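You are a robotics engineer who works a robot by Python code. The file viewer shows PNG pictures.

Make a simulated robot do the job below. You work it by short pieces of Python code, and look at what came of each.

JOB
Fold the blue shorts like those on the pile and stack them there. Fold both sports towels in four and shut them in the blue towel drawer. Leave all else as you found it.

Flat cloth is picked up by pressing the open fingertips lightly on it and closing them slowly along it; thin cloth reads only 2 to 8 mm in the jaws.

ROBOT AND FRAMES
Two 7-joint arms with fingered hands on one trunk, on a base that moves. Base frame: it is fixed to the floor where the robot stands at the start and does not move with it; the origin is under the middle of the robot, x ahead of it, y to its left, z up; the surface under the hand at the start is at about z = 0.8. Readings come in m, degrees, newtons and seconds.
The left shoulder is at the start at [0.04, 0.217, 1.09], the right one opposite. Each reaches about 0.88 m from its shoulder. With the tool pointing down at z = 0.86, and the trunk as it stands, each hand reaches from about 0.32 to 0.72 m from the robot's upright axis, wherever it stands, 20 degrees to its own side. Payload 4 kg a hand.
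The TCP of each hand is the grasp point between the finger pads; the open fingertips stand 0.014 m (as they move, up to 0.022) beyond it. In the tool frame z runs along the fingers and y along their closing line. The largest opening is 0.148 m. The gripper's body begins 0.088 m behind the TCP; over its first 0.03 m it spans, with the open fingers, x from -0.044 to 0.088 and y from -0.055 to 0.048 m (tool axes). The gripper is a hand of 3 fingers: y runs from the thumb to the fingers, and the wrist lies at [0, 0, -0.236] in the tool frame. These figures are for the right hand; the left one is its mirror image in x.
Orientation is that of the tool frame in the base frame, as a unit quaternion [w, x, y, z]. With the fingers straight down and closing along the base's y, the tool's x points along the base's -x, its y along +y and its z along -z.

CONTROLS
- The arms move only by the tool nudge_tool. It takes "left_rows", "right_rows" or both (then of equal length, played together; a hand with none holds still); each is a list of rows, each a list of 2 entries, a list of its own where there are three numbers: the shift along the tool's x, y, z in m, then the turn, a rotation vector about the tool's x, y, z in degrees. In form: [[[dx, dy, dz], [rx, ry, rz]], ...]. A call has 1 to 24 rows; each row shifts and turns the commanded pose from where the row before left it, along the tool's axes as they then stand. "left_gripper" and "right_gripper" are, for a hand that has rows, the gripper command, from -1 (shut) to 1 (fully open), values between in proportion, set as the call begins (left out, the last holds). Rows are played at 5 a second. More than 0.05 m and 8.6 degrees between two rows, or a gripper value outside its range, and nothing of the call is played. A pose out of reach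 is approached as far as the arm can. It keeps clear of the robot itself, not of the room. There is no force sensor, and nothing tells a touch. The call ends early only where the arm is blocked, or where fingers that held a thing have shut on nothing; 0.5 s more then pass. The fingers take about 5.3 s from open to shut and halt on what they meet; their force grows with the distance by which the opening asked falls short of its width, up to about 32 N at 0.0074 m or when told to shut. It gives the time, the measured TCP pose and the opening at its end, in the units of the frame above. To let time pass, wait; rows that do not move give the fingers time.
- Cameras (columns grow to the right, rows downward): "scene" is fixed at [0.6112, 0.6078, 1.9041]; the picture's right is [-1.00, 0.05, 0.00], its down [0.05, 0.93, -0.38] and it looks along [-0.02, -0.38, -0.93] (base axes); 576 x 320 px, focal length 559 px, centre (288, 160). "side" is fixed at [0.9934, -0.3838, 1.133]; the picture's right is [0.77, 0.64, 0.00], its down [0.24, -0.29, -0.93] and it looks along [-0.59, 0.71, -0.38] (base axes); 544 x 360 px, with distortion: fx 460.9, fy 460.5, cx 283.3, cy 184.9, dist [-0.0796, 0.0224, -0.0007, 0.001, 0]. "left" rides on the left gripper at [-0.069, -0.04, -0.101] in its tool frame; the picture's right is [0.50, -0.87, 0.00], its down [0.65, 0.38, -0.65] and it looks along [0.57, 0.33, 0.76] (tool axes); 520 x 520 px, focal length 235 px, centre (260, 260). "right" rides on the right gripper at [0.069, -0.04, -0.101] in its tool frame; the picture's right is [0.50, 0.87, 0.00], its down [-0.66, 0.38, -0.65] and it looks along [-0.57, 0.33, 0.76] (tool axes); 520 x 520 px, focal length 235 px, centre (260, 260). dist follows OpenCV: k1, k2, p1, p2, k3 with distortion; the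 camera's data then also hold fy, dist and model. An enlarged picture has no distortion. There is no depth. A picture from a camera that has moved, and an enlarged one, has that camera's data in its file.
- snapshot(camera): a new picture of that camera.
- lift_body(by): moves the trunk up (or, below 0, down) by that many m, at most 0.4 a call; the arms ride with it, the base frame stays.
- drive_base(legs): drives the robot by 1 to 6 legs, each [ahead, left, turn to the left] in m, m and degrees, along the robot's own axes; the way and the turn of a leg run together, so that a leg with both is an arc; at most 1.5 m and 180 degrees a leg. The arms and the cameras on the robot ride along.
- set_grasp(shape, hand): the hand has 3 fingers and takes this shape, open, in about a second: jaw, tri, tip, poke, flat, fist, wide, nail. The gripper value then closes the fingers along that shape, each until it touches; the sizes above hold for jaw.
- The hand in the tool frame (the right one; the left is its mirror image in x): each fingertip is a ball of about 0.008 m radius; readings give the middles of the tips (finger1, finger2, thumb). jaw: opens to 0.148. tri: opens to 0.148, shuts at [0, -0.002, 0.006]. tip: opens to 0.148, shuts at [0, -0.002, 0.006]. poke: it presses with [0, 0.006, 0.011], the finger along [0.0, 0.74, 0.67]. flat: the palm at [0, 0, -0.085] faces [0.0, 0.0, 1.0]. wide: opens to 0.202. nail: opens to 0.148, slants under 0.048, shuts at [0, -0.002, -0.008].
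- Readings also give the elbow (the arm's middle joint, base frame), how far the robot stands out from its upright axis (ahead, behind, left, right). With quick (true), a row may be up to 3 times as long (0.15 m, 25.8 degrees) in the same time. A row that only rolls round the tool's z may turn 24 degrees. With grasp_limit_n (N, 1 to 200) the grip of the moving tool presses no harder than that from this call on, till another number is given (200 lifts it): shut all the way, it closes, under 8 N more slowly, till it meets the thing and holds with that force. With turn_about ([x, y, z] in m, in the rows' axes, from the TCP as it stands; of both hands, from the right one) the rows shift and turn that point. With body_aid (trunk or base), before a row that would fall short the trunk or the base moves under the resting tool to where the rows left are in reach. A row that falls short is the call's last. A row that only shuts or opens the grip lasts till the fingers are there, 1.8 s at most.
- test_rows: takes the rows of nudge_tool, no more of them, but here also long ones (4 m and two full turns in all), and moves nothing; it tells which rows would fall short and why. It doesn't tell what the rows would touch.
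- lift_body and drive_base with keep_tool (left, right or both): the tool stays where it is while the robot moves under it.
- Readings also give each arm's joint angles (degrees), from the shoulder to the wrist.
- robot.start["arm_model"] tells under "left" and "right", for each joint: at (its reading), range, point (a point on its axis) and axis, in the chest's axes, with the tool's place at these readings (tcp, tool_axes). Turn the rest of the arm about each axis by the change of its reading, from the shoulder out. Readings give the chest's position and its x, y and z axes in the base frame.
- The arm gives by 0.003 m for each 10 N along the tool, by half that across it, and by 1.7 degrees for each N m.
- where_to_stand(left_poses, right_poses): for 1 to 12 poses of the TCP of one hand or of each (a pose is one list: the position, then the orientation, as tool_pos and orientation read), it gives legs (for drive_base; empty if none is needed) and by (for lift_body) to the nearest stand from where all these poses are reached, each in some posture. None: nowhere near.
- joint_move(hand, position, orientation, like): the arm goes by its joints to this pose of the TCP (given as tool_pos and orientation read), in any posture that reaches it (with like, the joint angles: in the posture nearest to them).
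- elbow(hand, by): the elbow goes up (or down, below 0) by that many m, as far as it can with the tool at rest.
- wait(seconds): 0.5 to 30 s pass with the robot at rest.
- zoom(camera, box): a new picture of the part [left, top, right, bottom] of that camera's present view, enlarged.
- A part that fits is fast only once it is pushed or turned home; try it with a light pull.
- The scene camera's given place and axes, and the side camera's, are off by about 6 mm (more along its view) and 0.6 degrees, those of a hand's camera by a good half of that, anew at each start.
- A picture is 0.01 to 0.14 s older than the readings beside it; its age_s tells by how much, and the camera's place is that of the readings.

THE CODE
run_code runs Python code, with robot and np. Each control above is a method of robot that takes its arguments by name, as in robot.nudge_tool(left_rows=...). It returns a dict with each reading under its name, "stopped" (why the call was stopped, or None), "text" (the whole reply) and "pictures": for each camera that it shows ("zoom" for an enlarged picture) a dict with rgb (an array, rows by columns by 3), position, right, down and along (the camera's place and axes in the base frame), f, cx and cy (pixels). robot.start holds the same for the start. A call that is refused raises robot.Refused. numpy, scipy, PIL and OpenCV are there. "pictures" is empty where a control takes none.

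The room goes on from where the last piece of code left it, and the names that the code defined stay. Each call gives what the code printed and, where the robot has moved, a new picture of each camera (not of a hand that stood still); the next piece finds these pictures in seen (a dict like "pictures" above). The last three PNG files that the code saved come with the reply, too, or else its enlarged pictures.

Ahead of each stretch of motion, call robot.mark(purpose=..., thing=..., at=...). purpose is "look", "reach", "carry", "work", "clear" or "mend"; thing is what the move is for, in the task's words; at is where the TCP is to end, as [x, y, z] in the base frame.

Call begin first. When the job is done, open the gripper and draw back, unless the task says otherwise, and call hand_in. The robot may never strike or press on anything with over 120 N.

Request:
begin()

```text
The code runs in /workdir/runs/start0.
t: 0.0
left_tool_pos: [0.4076, 0.3684, 0.9348]
left_orientation: [0.001, -0.002, 1.0, -0.001]
left_width: 0.148
left_shape: jaw
left_fingertips: [[-0.0708, 0.0414, 0.0055], [0.0705, 0.0407, 0.0061], [-0.0002, -0.0821, 0.0058]]
left_joint angles: [84.8, 67.7, -66.7, 115.4, -135.6, 136.9, -93.4]
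left_elbow: [0.204, 0.544, 1.087]
right_tool_pos: [0.4507, -0.041, 0.9596]
right_orientation: [0.0, -0.001, 1.0, 0.0]
right_width: 0.148
right_shape: jaw
right_fingertips: [[0.0698, 0.0413, 0.0061], [-0.0709, 0.0408, 0.0066], [0.0007, -0.0821, 0.0055]]
right_joint angles: [112.0, 19.6, -99.7, 102.5, -101.5, 100.7, 138.9]
right_elbow: [0.37, -0.311, 1.218]
trunk travel left (down, up): [-0.26, 0.246]
robot x, y, heading: [0.0008, 0.0019, -0.0]
stands out: [0.53, 0.28, 0.62, 0.37]
chest position: [0.0046, 0.0016, 1.089]
chest axes: [[1.0, 0.0, -0.0042], [0.0, 1.0, -0.0014], [0.0042, 0.0014, 1.0]]
at 0 s; pictures: scene, right, left, side
```

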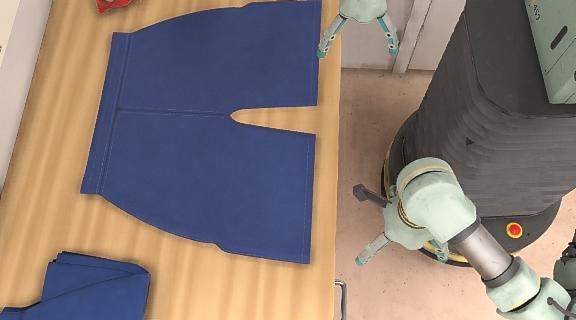

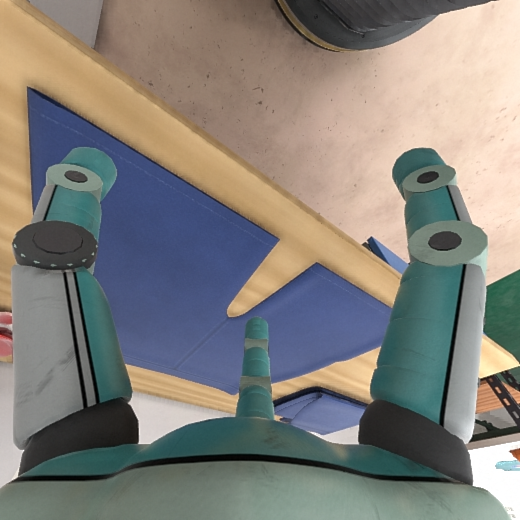

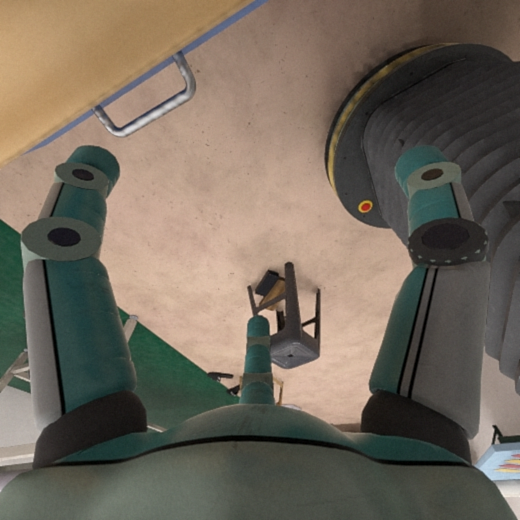

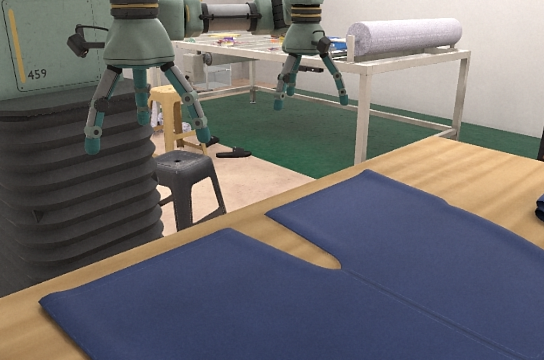

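```python
import numpy as np, json
from PIL import Image
print(robot.start.keys())
for k,v in robot.start['pictures'].items():
    print(k,{a:b for a,b in v.items() if a!='rgb'})
print(json.dumps(robot.start['arm_model'],default=lambda x:np.array(x).tolist()))
print(robot.start['text'])
Image.fromarray(robot.start['pictures']['scene']['rgb']).resize((1728,960),Image.LANCZOS).save('a.png')
z=robot.zoom(camera='scene',box=[0,200,200,320])
print({a:b for a,b in z['pictures']['zoom'].items() if a!='rgb'}, z['pictures']['zoom']['rgb'].shape)
Image.fromarray(z['pictures']['zoom']['rgb']).save('b.png')
```

```text
dict_keys(['stopped', 'text', 't', 'left_tool_pos', 'left_orientation', 'left_width', 'left_shape', 'left_fingertips', 'left_joint angles', 'left_elbow', 'right_tool_pos', 'right_orientation', 'right_width', 'right_shape', 'right_fingertips', 'right_joint angles', 'right_elbow', 'trunk travel left (down, up)', 'robot x, y, heading', 'stands out', 'chest position', 'chest axes', 'pictures', 'arm_model'])
scene {'position': array([0.6112, 0.6078, 1.9041]), 'right': array([-0.9988,  0.0496,  0.    ]), 'down': array([ 0.046 ,  0.925 , -0.3773]), 'along': array([-0.0187, -0.3768, -0.9261]), 'f': 559.1, 'cx': 288.0, 'cy': 160.0, 'age_s': 0.095}
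right {'position': array([ 0.3821, -0.0805,  1.0608]), 'right': array([-5.001e-01,  8.660e-01, -5.000e-04]), 'down': array([0.655 , 0.3786, 0.6539]), 'along': array([ 0.5665,  0.3266, -0.7566]), 'f': 235.0, 'cx': 260.0, 'cy': 260.0, 'age_s': 0.025}
left {'position': array([0.4765, 0.3298, 1.036 ]), 'right': array([-0.4986, -0.8669,  0.0023]), 'down': array([-0.6566,  0.3793,  0.6519]), 'along': array([-0.566 ,  0.3235, -0.7583]), 'f': 235.0, 'cx': 260.0, 'cy': 260.0, 'age_s': 0.046}
side {'position': array([ 0.9934, -0.3838,  1.133 ]), 'right': array([0.7674, 0.6411, 0.    ]), 'down': array([ 0.2423, -0.2901, -0.9258]), 'along': array([-0.5936,  0.7105, -0.378 ]), 'f': 460.9, 'cx': 283.3, 'cy': 184.9, 'fy': 460.5, 'dist': array([-0.0796,  0.0224, -0.0007,  0.001 ,  0.    ]), 'model': 'radial', 'age_s': 0.05}
{"left": {"at": [84.8, 67.74, -66.69, 115.38, -135.59, 136.9, -93.38], "range": [[-66.0, 170.0], [-23.0, 147.0], [-147.0, 147.0], [2.0, 144.0], [-164.0, 164.0], [-164.0, 164.0], [-172.0, 172.0]], "point": [[0.0354, 0.1449, 0.0012], [0.0354, 0.215, 0.0013], [0.0768, 0.3164, -0.0022], [0.1998, 0.5425, -0.0006], [0.2777, 0.5, 0.0296], [0.3975, 0.3656, 0.0868], [0.398, 0.3656, 0.0318]], "axis": [[0.0, -1.0, -0.0014], [0.0864, -0.0014, 0.9963], [-0.3774, -0.9255, 0.0314], [0.2855, -0.1486, -0.9468], [-0.6341, 0.7115, -0.3028], [-0.0583, 0.864, 0.5001], [-0.0094, -0.0006, 1.0]], "slides": [false, false, false, false, false, false, false], "tcp": [0.3997, 0.3657, -0.1488], "tool_axes": [[-1.0, -0.0029, -0.0094], [-0.0029, 1.0, 0.0005], [0.0094, 0.0006, -1.0]]}, "right": {"at": [112.0, 19.59, -99.67, 102.54, -101.52, 100.74, 138.92], "range": [[-66.0, 170.0], [-23.0, 147.0], [-147.0, 147.0], [2.0, 144.0], [-164.0, 164.0], [-164.0, 164.0], [-172.0, 172.0]], "point": [[0.0354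, -0.148, 0.0008], [0.0354, -0.2181, 0.0007], [0.131, -0.2549, 0.0397], [0.365, -0.3128, 0.1298], [0.4083, -0.2296, 0.1307], [0.4406, -0.0445, 0.1108], [0.4411, -0.0443, 0.0558]], "axis": [[0.0, -1.0, -0.0014], [0.3785, 0.0013, -0.9256], [0.872, -0.3358, 0.3561], [-0.321, 0.1569, 0.934], [0.1714, 0.9795, -0.1056], [-0.6491, 0.5698, -0.5039], [0.0086, 0.0033, -1.0]], "slides": [false, false, false, false, false, false, false], "tcp": [0.4427, -0.0437, -0.1249], "tool_axes": [[-1.0, -0.0013, -0.0086], [-0.0013, 1.0, 0.0033], [0.0086, 0.0033, -1.0]]}}
t: 0.0
left_tool_pos: [0.4076, 0.3684, 0.9348]
left_orientation: [0.001, -0.002, 1.0, -0.001]
left_width: 0.148
left_shape: jaw
left_fingertips: [[-0.0708, 0.0414, 0.0055], [0.0705, 0.0407, 0.0061], [-0.0002, -0.0821, 0.0058]]
left_joint angles: [84.8, 67.7, -66.7, 115.4, -135.6, 136.9, -93.4]
left_elbow: [0.204, 0.544, 1.087]
right_tool_pos: [0.4507, -0.041, 0.9596]
right_orientation: [0.0, -0.001, 1.0, 0.0]
right_width: 0.148
right_shape: jaw
right_fingertips: [[0.0698, 0.0413, 0.0061], [-0.0709, 0.0408, 0.0066], [0.0007, -0.0821, 0.0055]]
right_joint angles: [112.0, 19.6, -99.7, 102.5, -101.5, 100.7, 138.9]
right_elbow: [0.37, -0.311, 1.218]
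trunk travel left (down, up): [-0.26, 0.246]
robot x, y, heading: [0.0008, 0.0019, -0.0]
stands out: [0.53, 0.28, 0.62, 0.37]
chest position: [0.0046, 0.0016, 1.089]
chest axes: [[1.0, 0.0, -0.0042], [0.0, 1.0, -0.0014], [0.0042, 0.0014, 1.0]]
{'position': array([0.6112, 0.6078, 1.9041]), 'right': array([-0.9988,  0.0496,  0.    ]), 'down': array([ 0.046 ,  0.925 , -0.3773]), 'along': array([-0.0187, -0.3768, -0.9261]), 'f': 1491.0, 'cx': 768.0, 'cy': -106.7, 'age_s': 0.095} (320, 576, 3)
at 0 s; pictures: a.png, b.png
```

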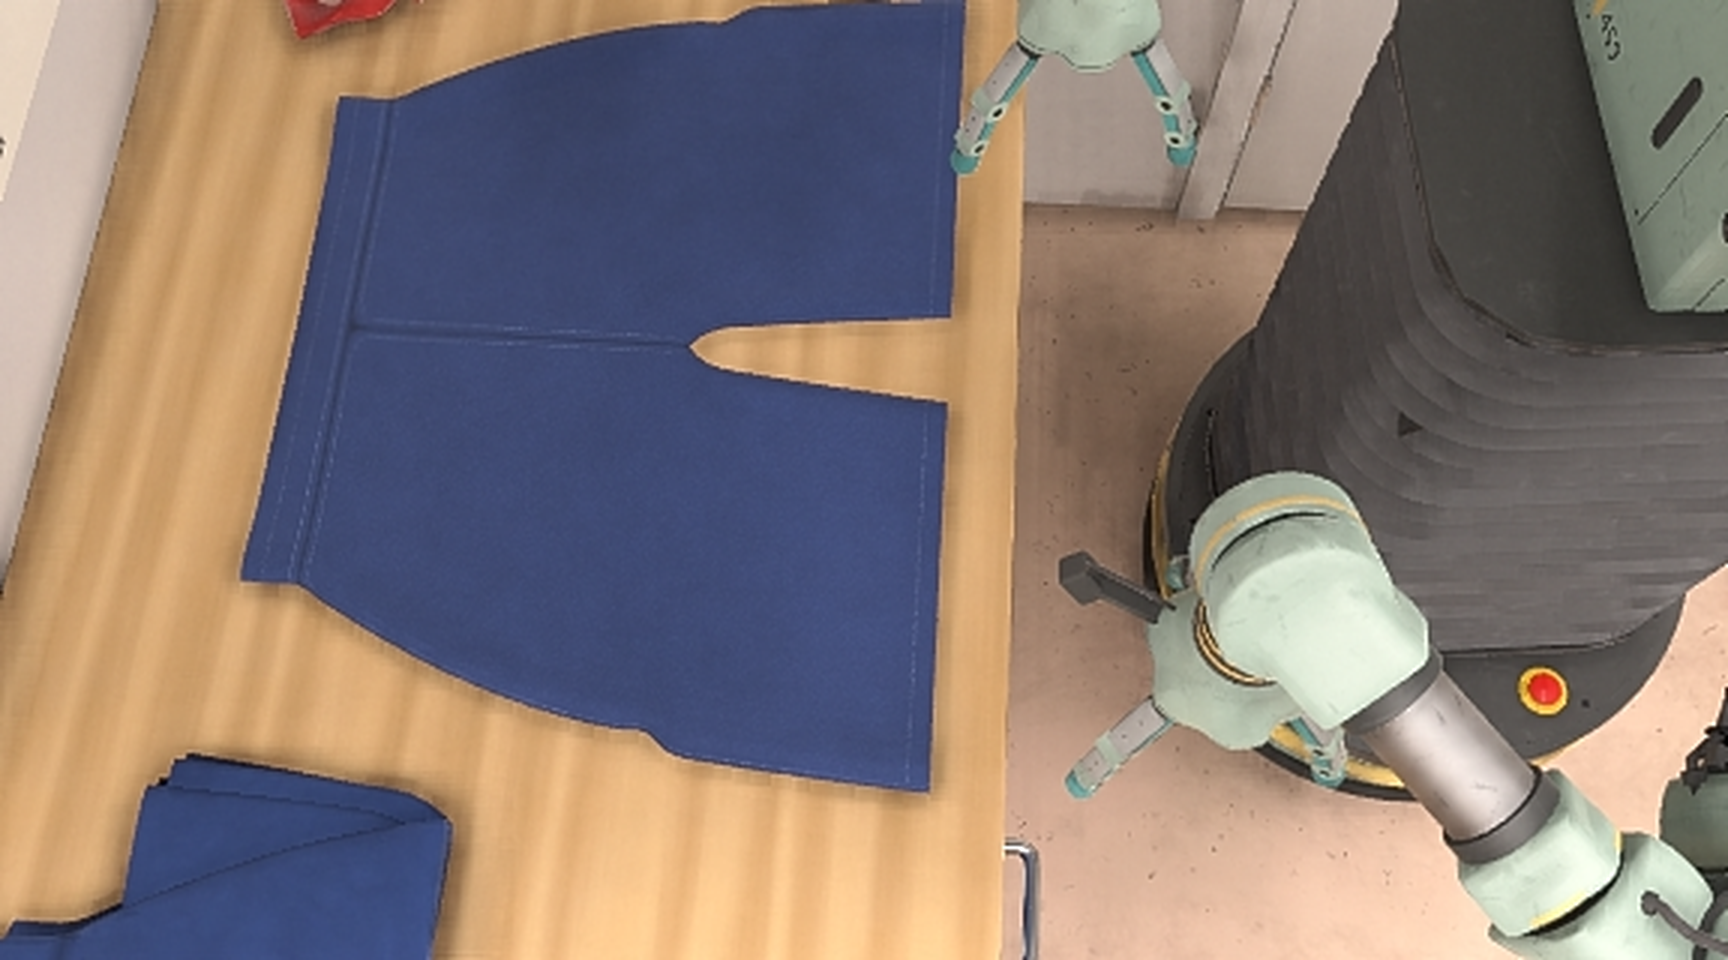

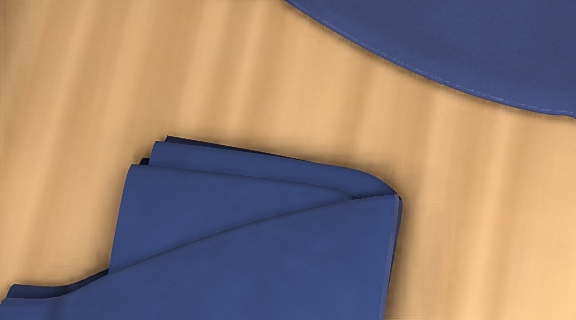

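```python
def zs(cam,box,name,scale=2):
    z=robot.zoom(camera=cam,box=box)
    p=z['pictures']['zoom']
    im=Image.fromarray(p['rgb'])
    im=im.resize((int(im.width*scale),int(im.height*scale)),Image.LANCZOS)
    im.save(name)
    return p
p1=zs('right',[250,350,400,500],'a.png')
p2=zs('right',[340,200,520,480],'b.png')
p3=zs('side',[130,0,544,260],'c.png')
```

```text
at 0 s; pictures: a.png, b.png, c.png
```

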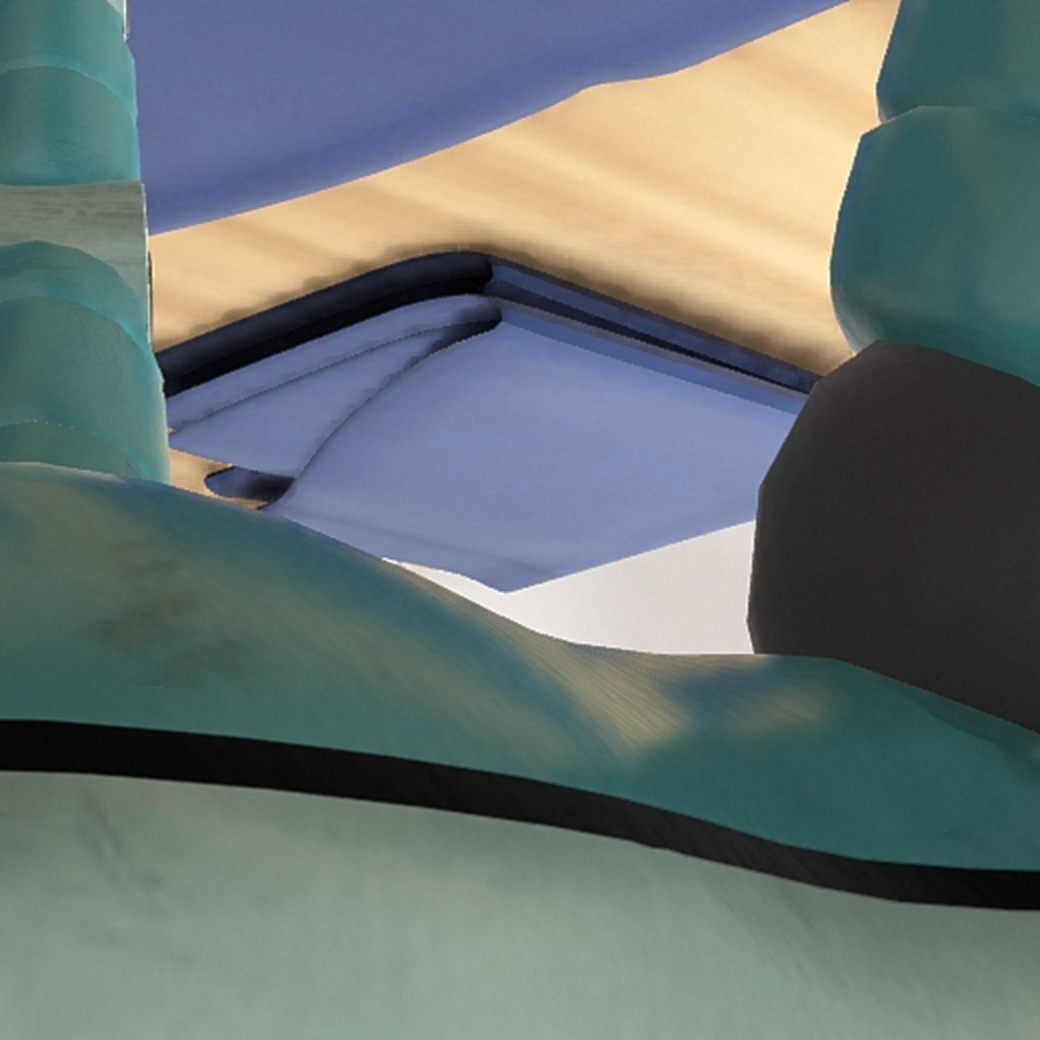

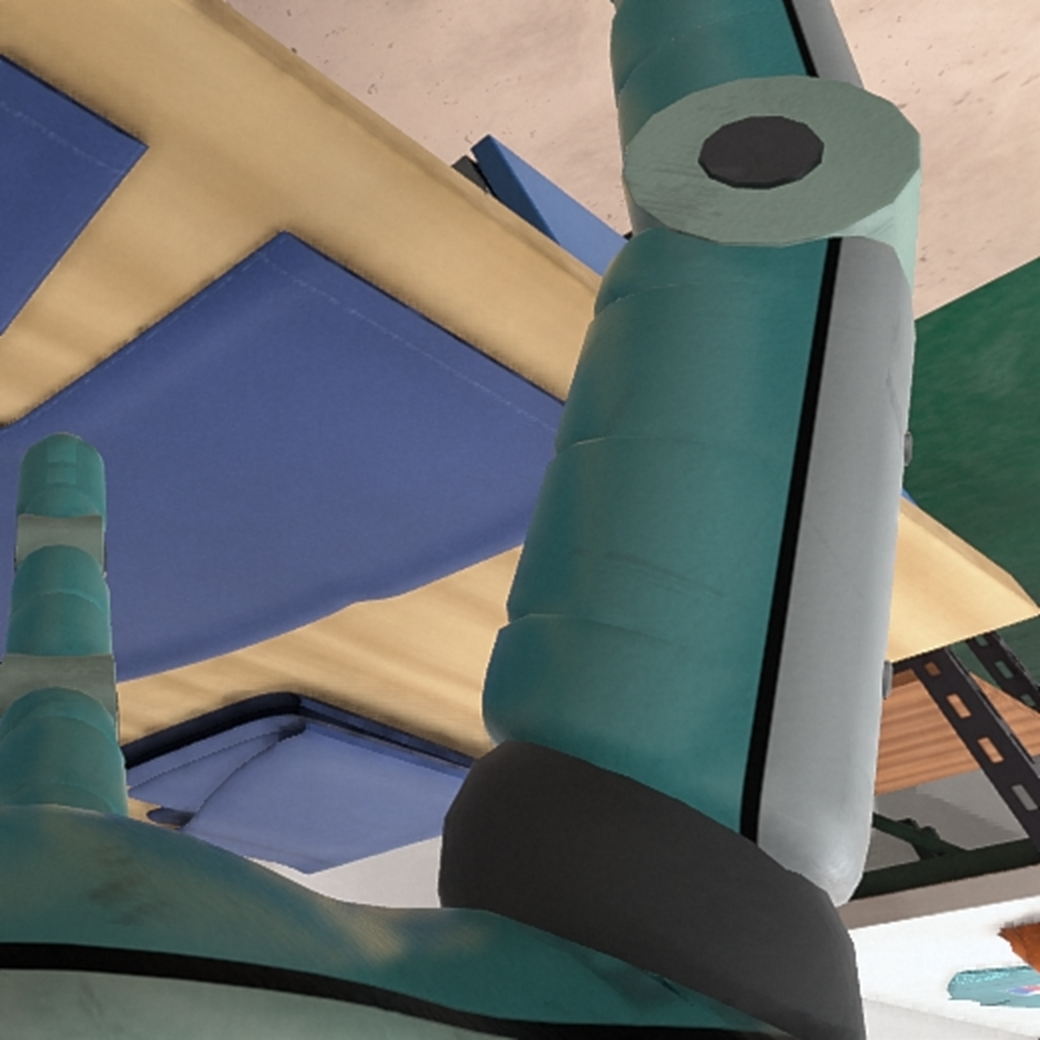

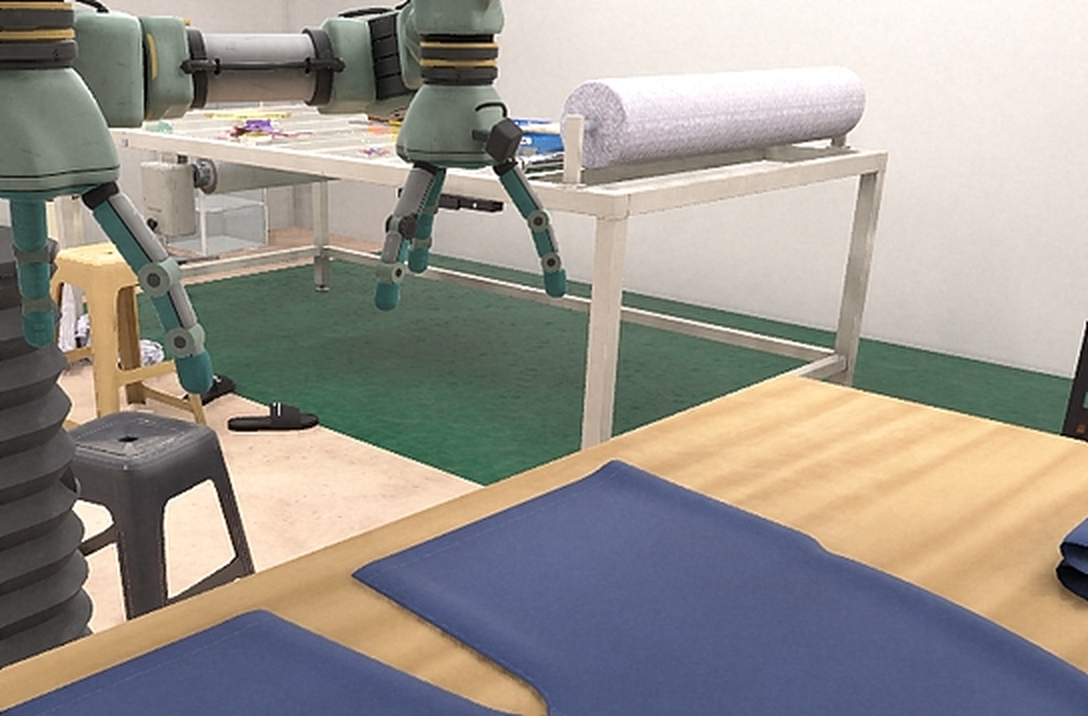

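```python
p1=zs('scene',[70,0,170,50],'a.png')
p2=zs('right',[0,250,110,400],'b.png')
p3=zs('left',[0,0,280,240],'c.png')
```

```text
at 0 s; pictures: a.png, b.png, c.png
```

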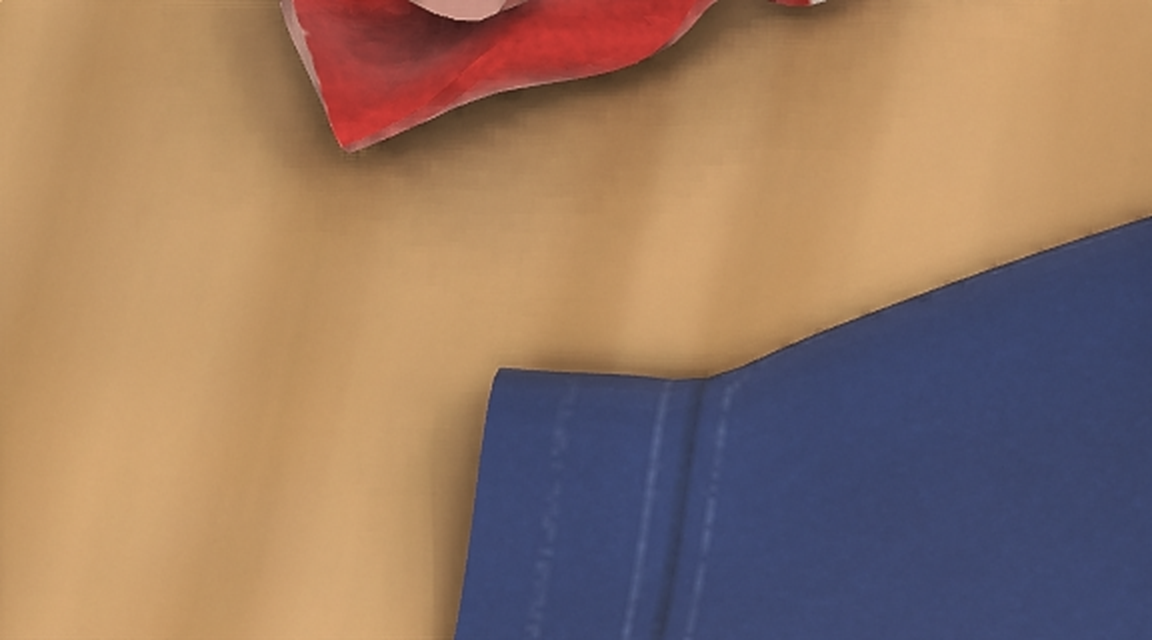

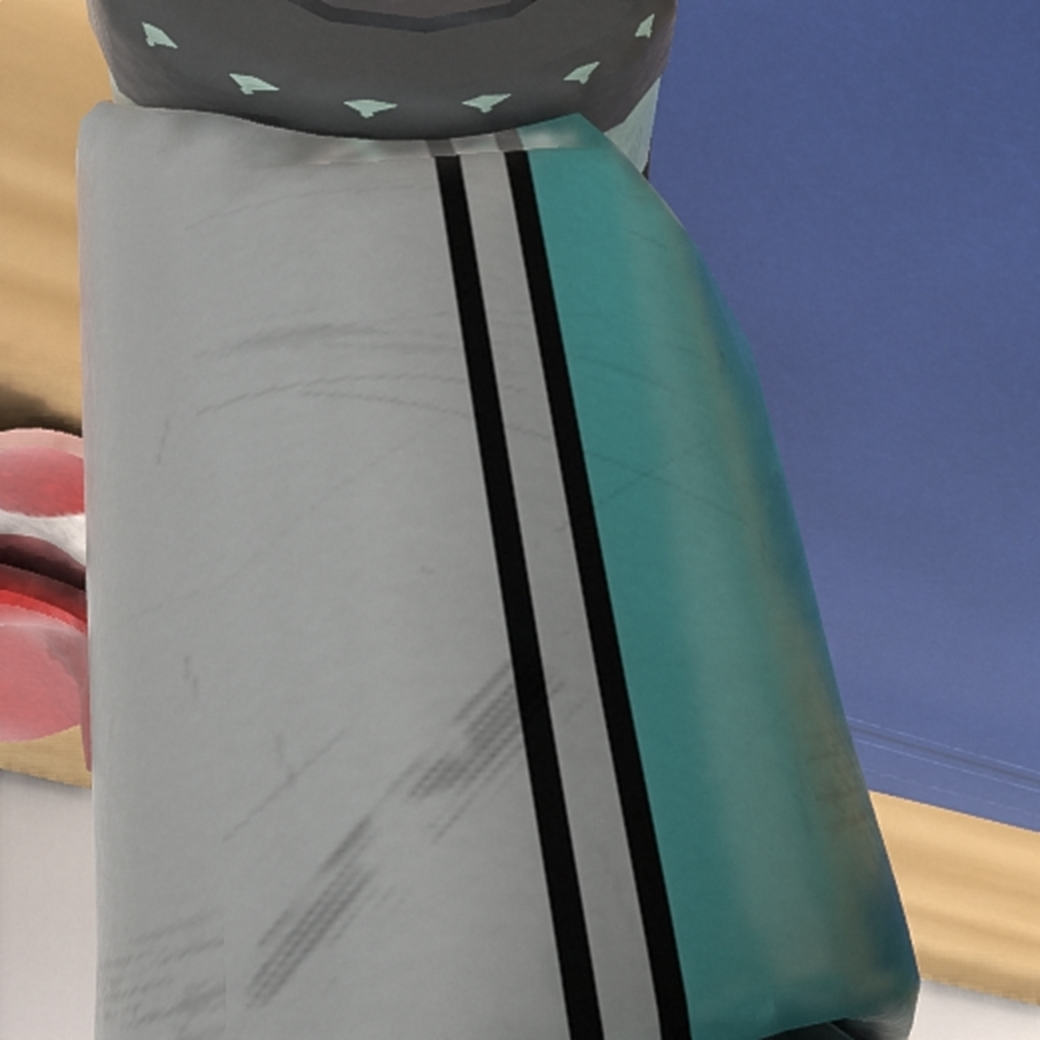

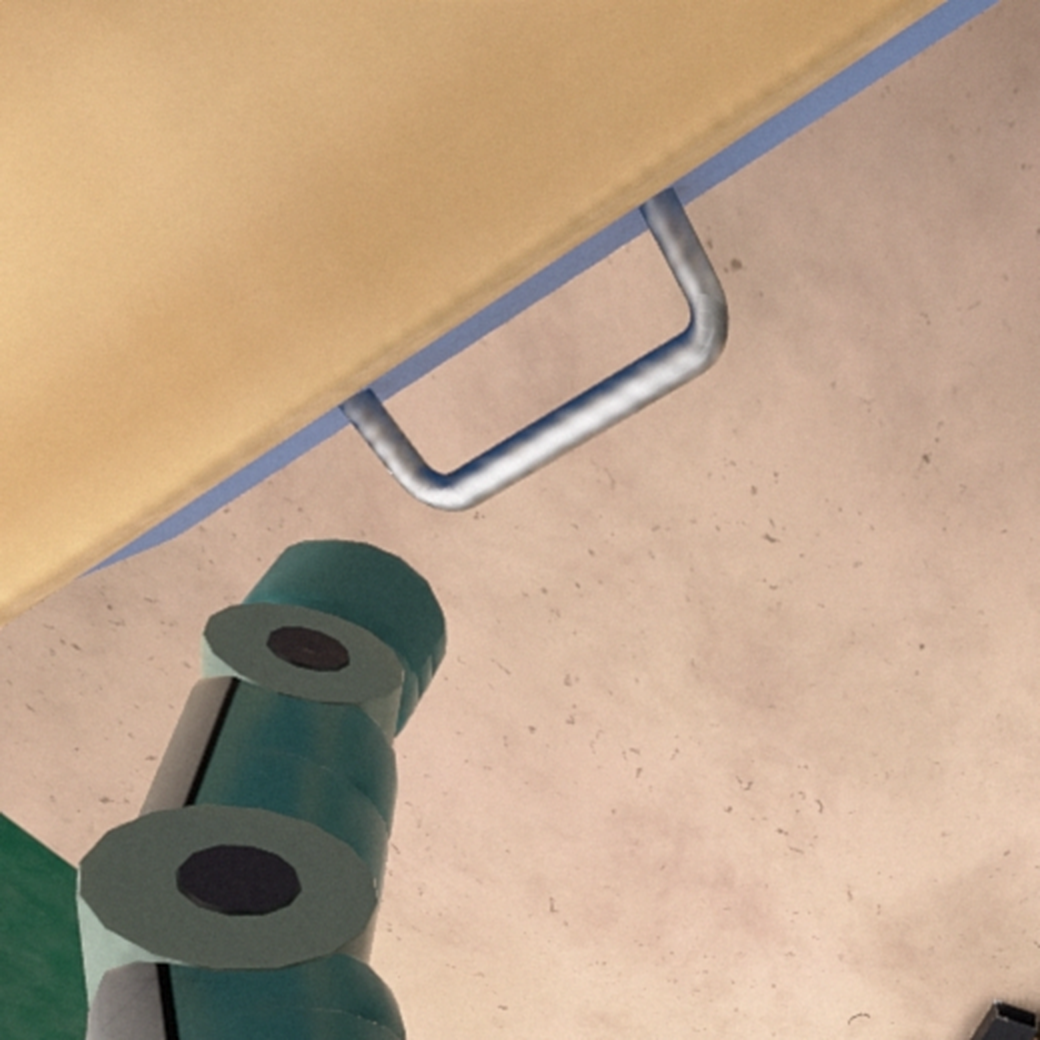

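```python
import cv2
from scipy.spatial.transform import Rotation as Rot
from PIL import ImageDraw
def ray(p,u,v):
    if 'dist' in p:
        K=np.array([[p['f'],0,p['cx']],[0,p.get('fy',p['f']),p['cy']],[0,0,1]])
        x,y=cv2.undistortPoints(np.array([[[u,v]]],float),K,np.array(p['dist']))[0,0]
    else:
        x=(u-p['cx'])/p['f'];y=(v-p['cy'])/p['f']
    d=np.array(p['along'])+x*np.array(p['right'])+y*np.array(p['down'])
    return np.array(p['position']),d/np.linalg.norm(d)
def onz(p,u,v,z):
    o,d=ray(p,u,v); return o+d*(z-o[2])/d[2]
def proj(p,P):
    P=np.asarray(P,float)-p['position']
    X=P@p['right'];Y=P@p['down'];Z=P@p['along']
    Z=np.where(Z<1e-3,np.nan,Z)
    x=X/Z;y=Y/Z
    if 'dist' in p:
        k1,k2,p1,p2,k3=p['dist'];r2=x*x+y*y
        s=1+k1*r2+k2*r2*r2+k3*r2**3
        x,y=x*s+2*p1*x*y+p2*(r2+2*x*x),y*s+p1*(r2+2*y*y)+2*p2*x*y
    return np.stack([p['cx']+p['f']*x,p['cy']+p.get('fy',p['f'])*y],-1)
def tri(*obs):
    A=np.zeros((3,3));b=np.zeros(3);rs=[]
    for p,u,v in obs:
        o,d=ray(p,u,v);M=np.eye(3)-np.outer(d,d);A+=M;b+=M@o;rs.append((o,M))
    X=np.linalg.solve(A,b)
    return X,[float(np.linalg.norm(M@(X-o))) for o,M in rs]
def ortho(p,z,xr=(0.4,1.25),yr=(-0.5,0.85),res=0.001,name=None,grid=0.1,pts=None):
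    # image up = +x, left = +y
    H=int((xr[1]-xr[0])/res);W=int((yr[1]-yr[0])/res)
    xs=xr[1]-(np.arange(H)+.5)*res; ys=yr[1]-(np.arange(W)+.5)*res
    X,Y=np.meshgrid(xs,ys,indexing='ij')
    uv=proj(p,np.stack([X,Y,np.full_like(X,z)],-1))
    uv=np.nan_to_num(uv,nan=-100).astype(np.float32)-0.5
    im=cv2.remap(p['rgb'],uv[...,0],uv[...,1],cv2.INTER_CUBIC)
    im=Image.fromarray(im);d=ImageDraw.Draw(im,'RGBA')
    if grid:
        for x in np.arange(np.ceil(xr[0]/grid)*grid,xr[1],grid):
            r=(xr[1]-x)/res;d.line([(0,r),(W,r)],fill=(255,255,255,70));d.text((2,r),'%.2f'%x,fill=(255,255,0))
        for y in np.arange(np.ceil(yr[0]/grid)*grid,yr[1],grid):
            c=(yr[1]-y)/res;d.line([(c,0),(c,H)],fill=(255,255,255,70));d.text((c+2,2),'%.2f'%y,fill=(255,255,0))
    if pts is not None:
        for q in pts:
            r=(xr[1]-q[0])/res;c=(yr[1]-q[1])/res;d.ellipse([c-3,r-3,c+3,r+3],outline=(255,0,0))
    if name: im.save(name)
    return im
S0=robot.start['pictures']
print(tri((S0['scene'],230,115.5),(S0['side'],341,269),(S0['right'],227,316)))
print(tri((S0['scene'],317,106),(S0['side'],230,228),(S0['right'],280,239)))
print(tri((S0['scene'],315.6,134.3),(S0['side'],264,213),(S0['right'],317,263)))
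print(tri((S0['scene'],310,264),(S0['side'],368,169)))
print(tri((S0['scene'],321.5,0.5),(S0['side'],39,300),(S0['right'],27,86)))
ortho(S0['scene'],0.8,name='a.png');ortho(S0['side'],0.8,name='b.png');ortho(S0['right'],0.8,name='c.png')
```

```text
(array([0.71815279, 0.04963608, 0.80621838]), [0.007376989246859339, 0.008075333977861029, 0.004804275131275957])
(array([0.52564557, 0.03801047, 0.80728502]), [0.006938513796879246, 0.007280820695670534, 0.00455785552076216])
(array([0.53372742, 0.10687807, 0.80893843]), [0.007095851111245216, 0.00702914877251011, 0.004732090538164119])
(array([0.56240736, 0.38865469, 0.81403342]), [0.005913754328358203, 0.005913754328358313])
(array([ 0.49421251, -0.2379835 ,  0.81508126]), [0.0052769775884335705, 0.006190401250297138, 0.003227427691480137])
at 0 s; pictures: a.png, b.png, c.png
```

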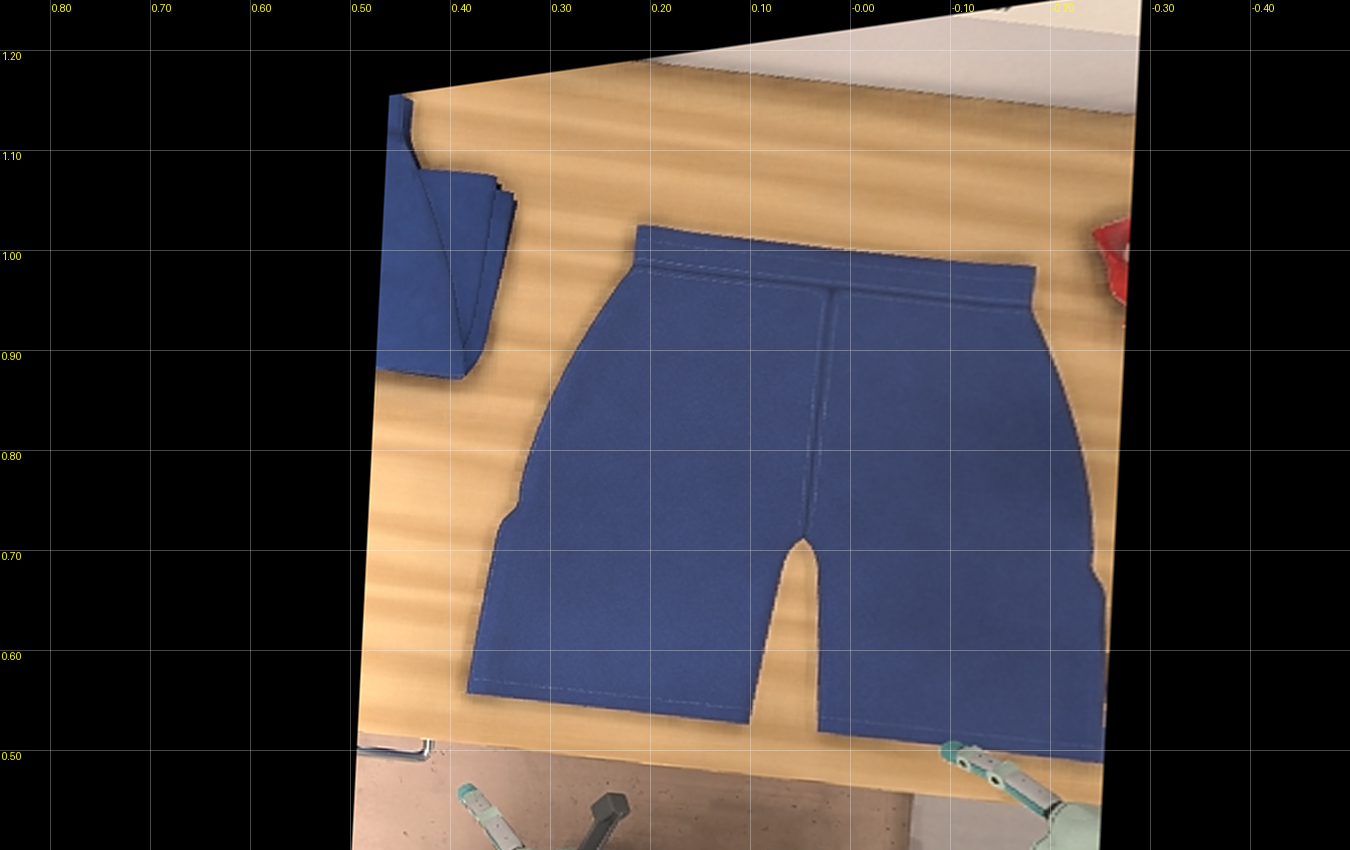

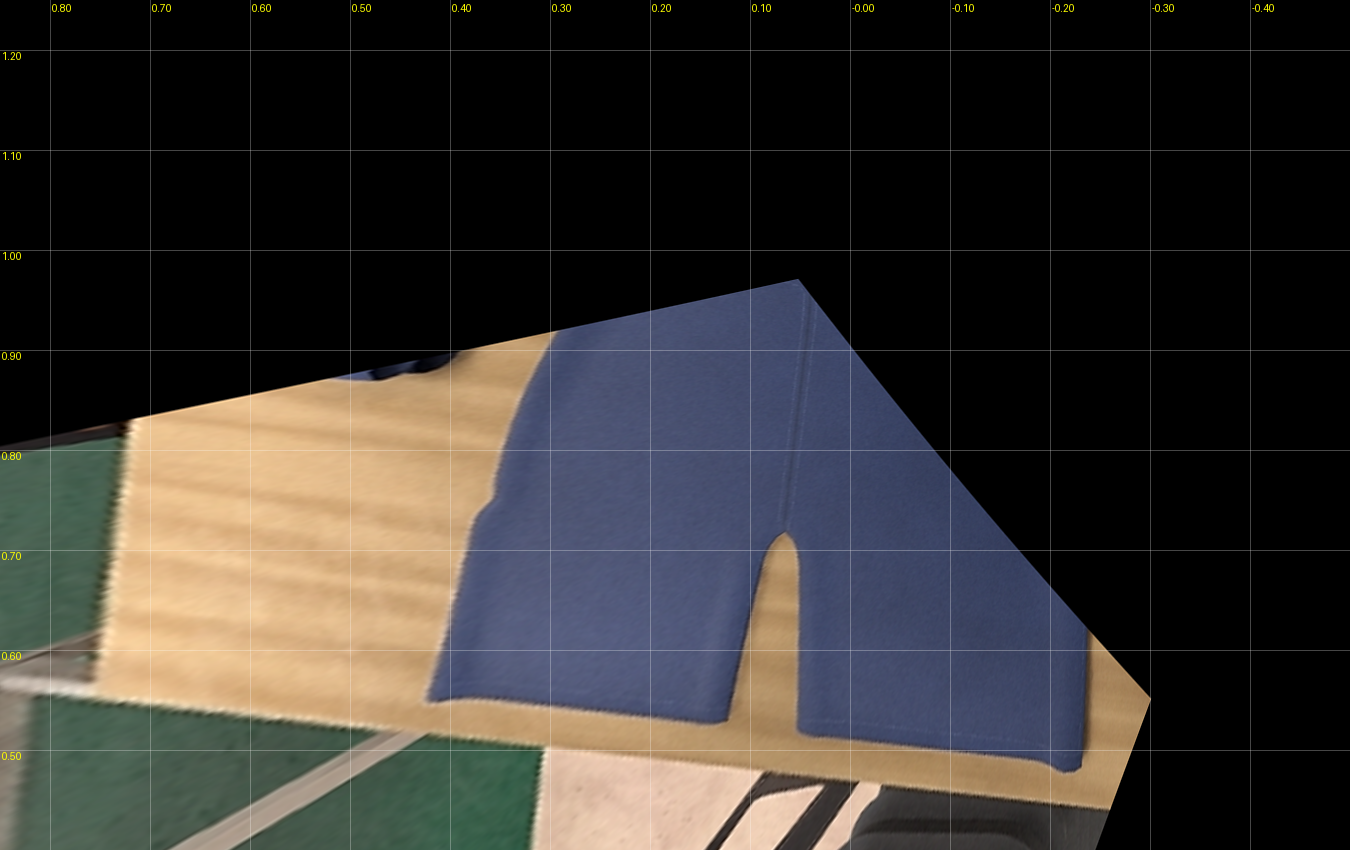

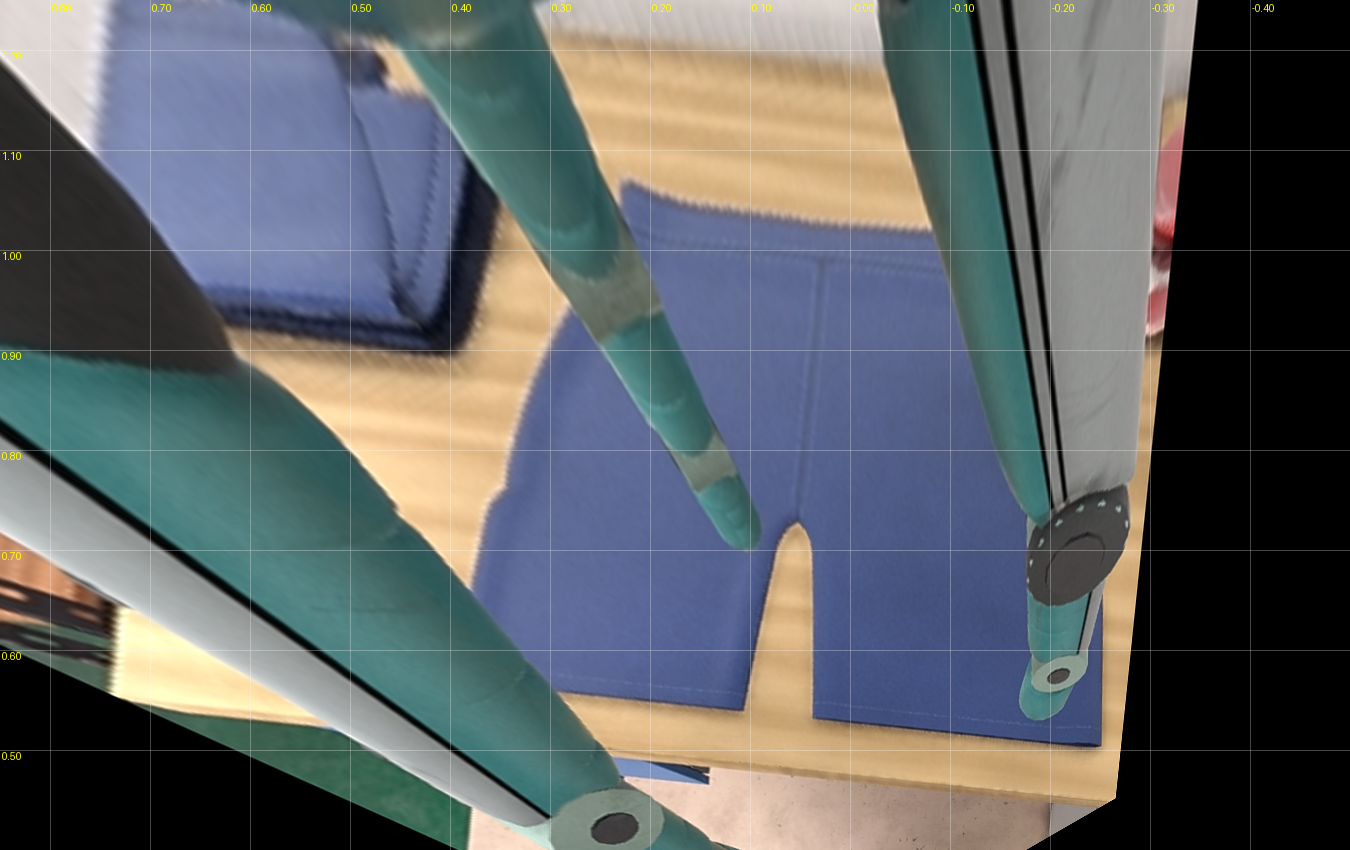

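```python
def enh(p,name,scale=2,lo=2,hi=98):
    a=p['rgb'].astype(np.float32)
    m=(a[...,2]>a[...,0]+25)
    g=cv2.GaussianBlur(a.mean(-1),(0,0),1.5)
    l,h=np.percentile(g[m],[lo,hi])
    o=np.clip((g-l)/(h-l),0,1)*255
    Image.fromarray(o.astype(np.uint8)).resize((int(a.shape[1]*scale),int(a.shape[0]*scale)),Image.LANCZOS).save(name)
enh(S0['scene'],'a.png',2.5);enh(S0['side'],'b.png',2.5)
p=zs('scene',[320,0,576,290],'c.png',2.5)
for uv in [(340,68),(400,70),(435,71)]: print(onz(S0['scene'],*uv,0))
for z in (0.05,0.1,0.15,0.2,0.25): print(z,onz(S0['scene'],381,175,z),onz(S0['scene'],465,267,z))
```

```text
[ 0.34858799 -0.54785326  0.        ]
[ 0.11351241 -0.52705807  0.        ]
[-0.02338924 -0.51570953  0.        ]
0.05 [ 0.24758764 -0.0729305   0.05      ] [0.00555859 0.26593334 0.05      ]
0.1 [ 0.25739327 -0.05457306  0.1       ] [0.02189108 0.27515255 0.1       ]
0.15 [ 0.2671989  -0.03621562  0.15      ] [0.03822357 0.28437176 0.15      ]
0.2 [ 0.27700453 -0.01785819  0.2       ] [0.05455606 0.29359097 0.2       ]
0.25 [0.28681016 0.00049925 0.25      ] [0.07088855 0.30281017 0.25      ]
at 0 s; pictures: a.png, b.png, c.png
```

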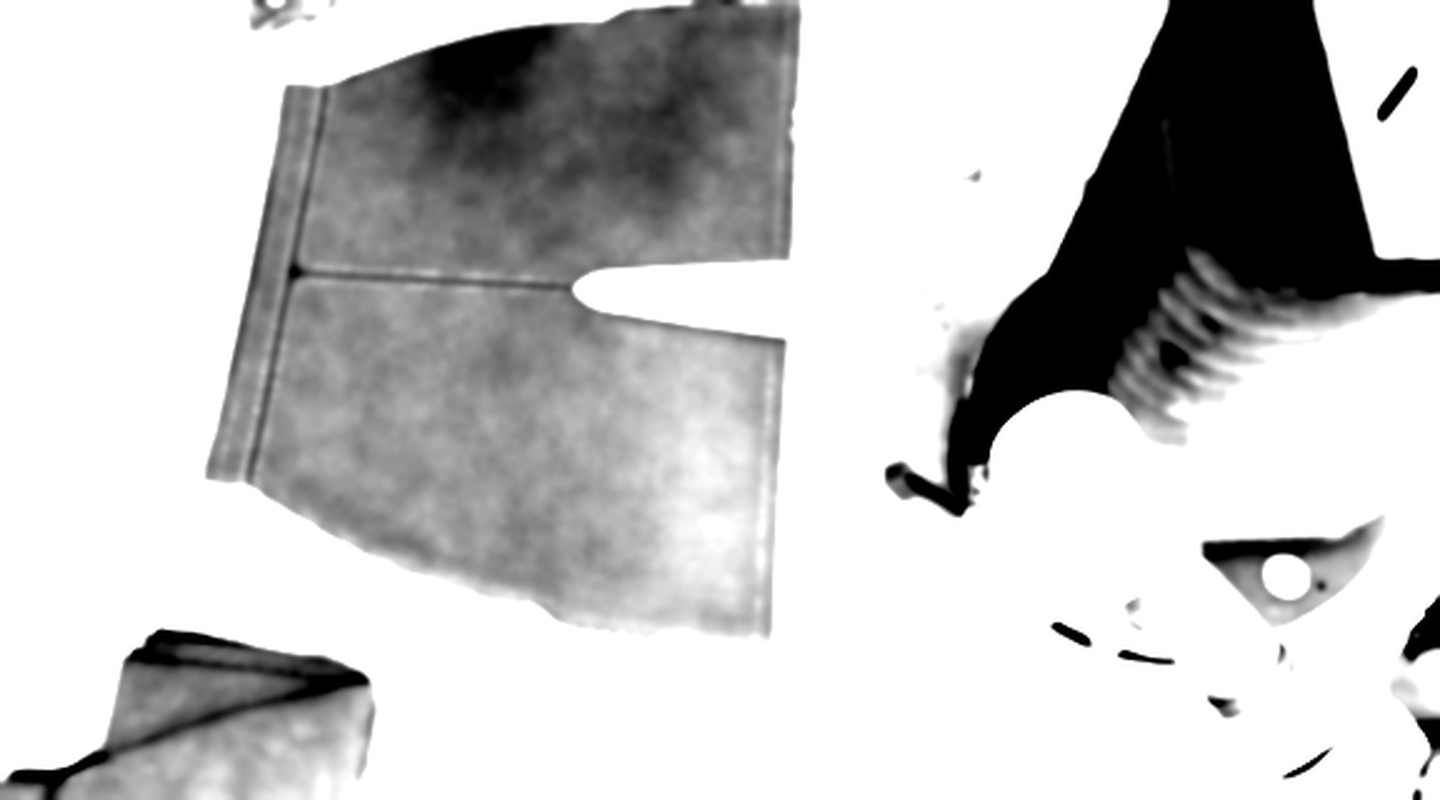

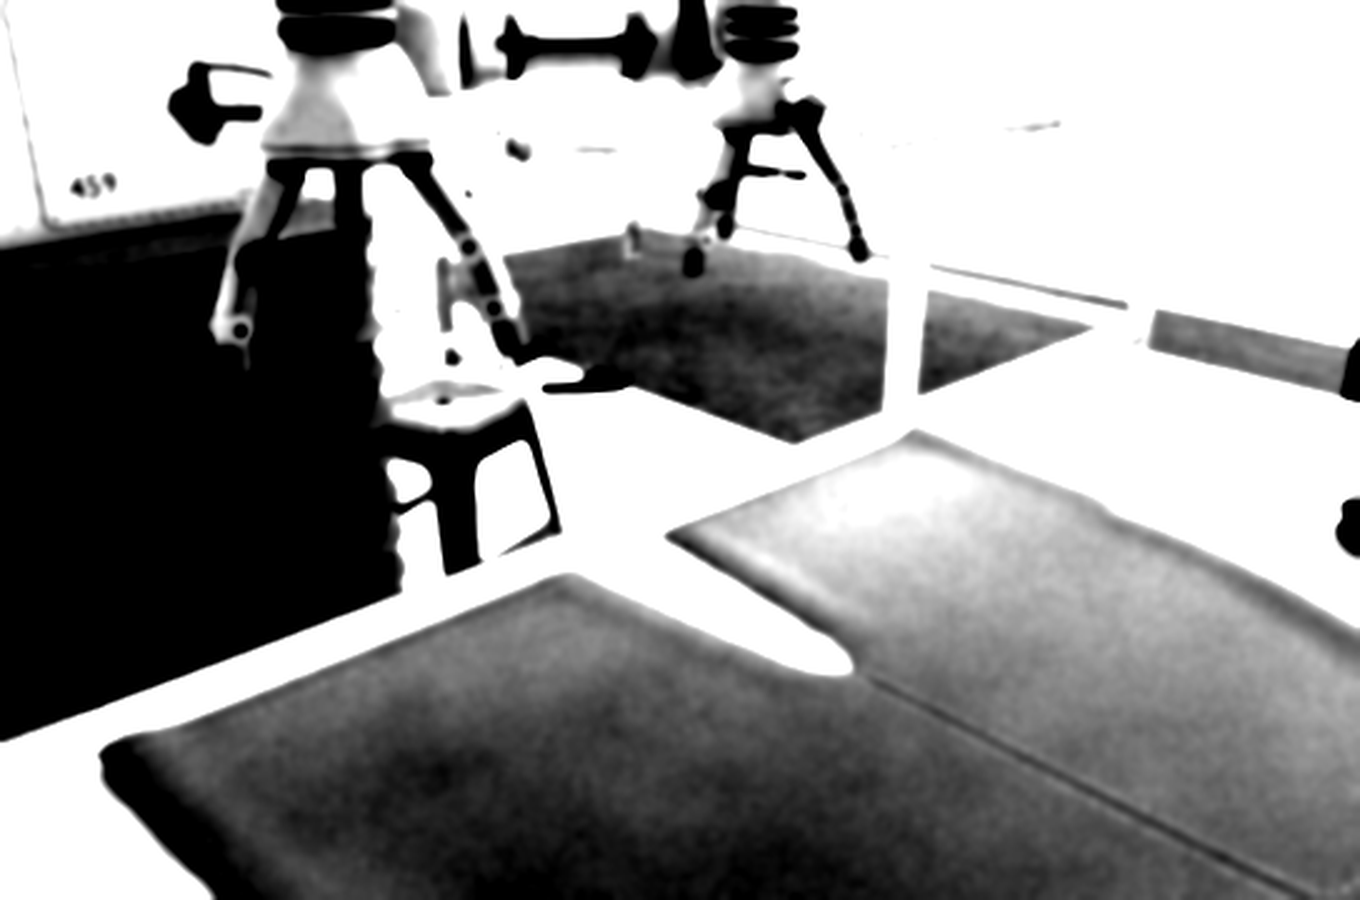

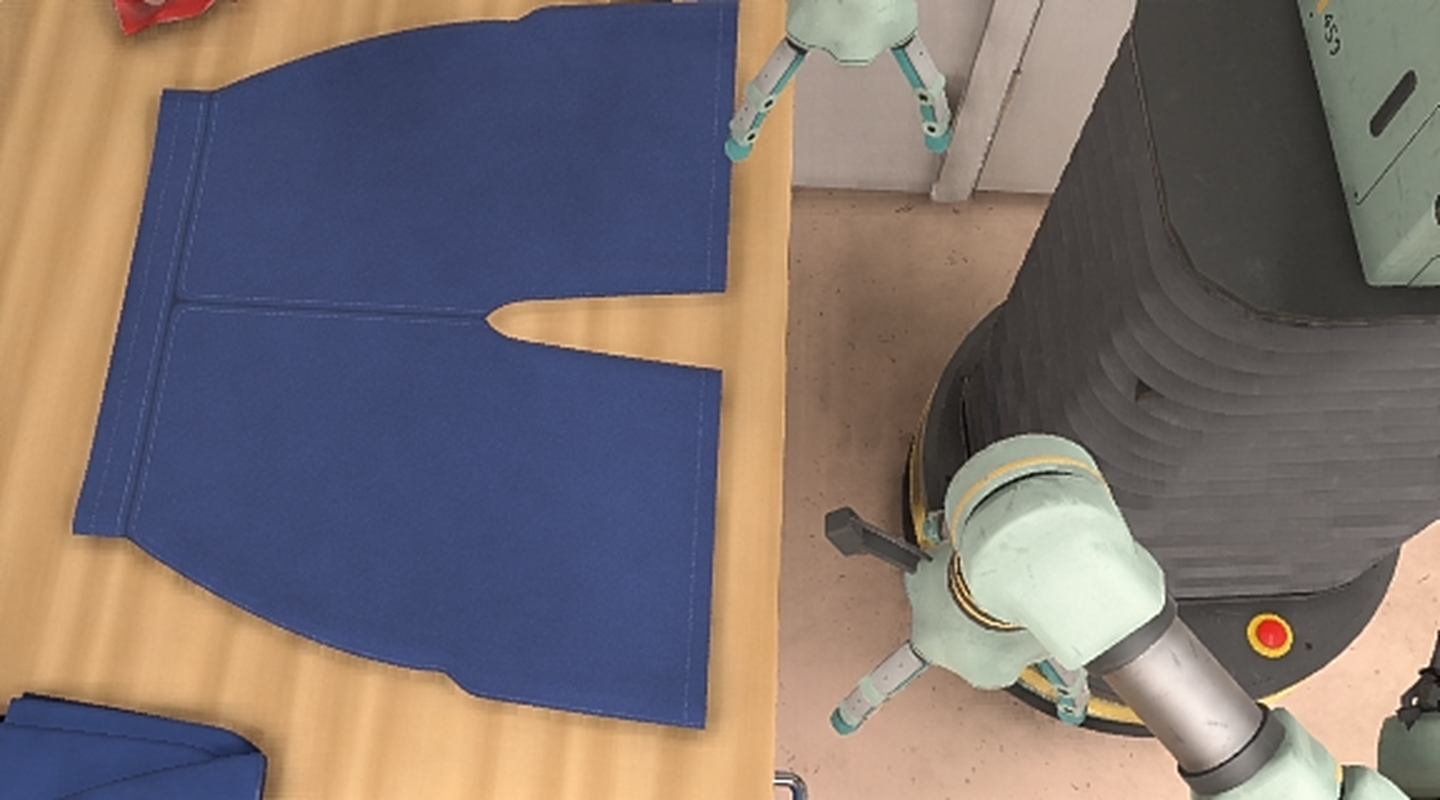

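```python
p=zs('scene',[240,0,336,53],'a.png',2.5)
p=zs('right',[0,0,160,160],'b.png',2)
p=zs('side',[0,60,200,300],'c.png',2.5)
for z in (0.8,0.85,0.9):
    print(z,[onz(S0['scene'],u/2.5,v/2.5,z).round(3) for u,v in [(1132,30),(1165,225),(1195,280),(1265,320),(1440,323),(1370,287)]])
```

```text
0.8 [array([ 0.177, -0.203,  0.8  ]), array([0.181, 0.009, 0.8  ]), array([0.164, 0.065, 0.8  ]), array([0.11 , 0.107, 0.8  ]), array([-0.042,  0.117,  0.8  ]), array([0.011, 0.08 , 0.8  ])]
0.85 [array([ 0.196, -0.167,  0.85 ]), array([0.2  , 0.036, 0.85 ]), array([0.184, 0.09 , 0.85 ]), array([0.132, 0.13 , 0.85 ]), array([-0.013,  0.139,  0.85 ]), array([0.038, 0.103, 0.85 ])]
0.9 [array([ 0.216, -0.13 ,  0.9  ]), array([0.22 , 0.063, 0.9  ]), array([0.204, 0.114, 0.9  ]), array([0.155, 0.152, 0.9  ]), array([0.017, 0.162, 0.9  ]), array([0.065, 0.127, 0.9  ])]
at 0 s; pictures: a.png, b.png, c.png
```

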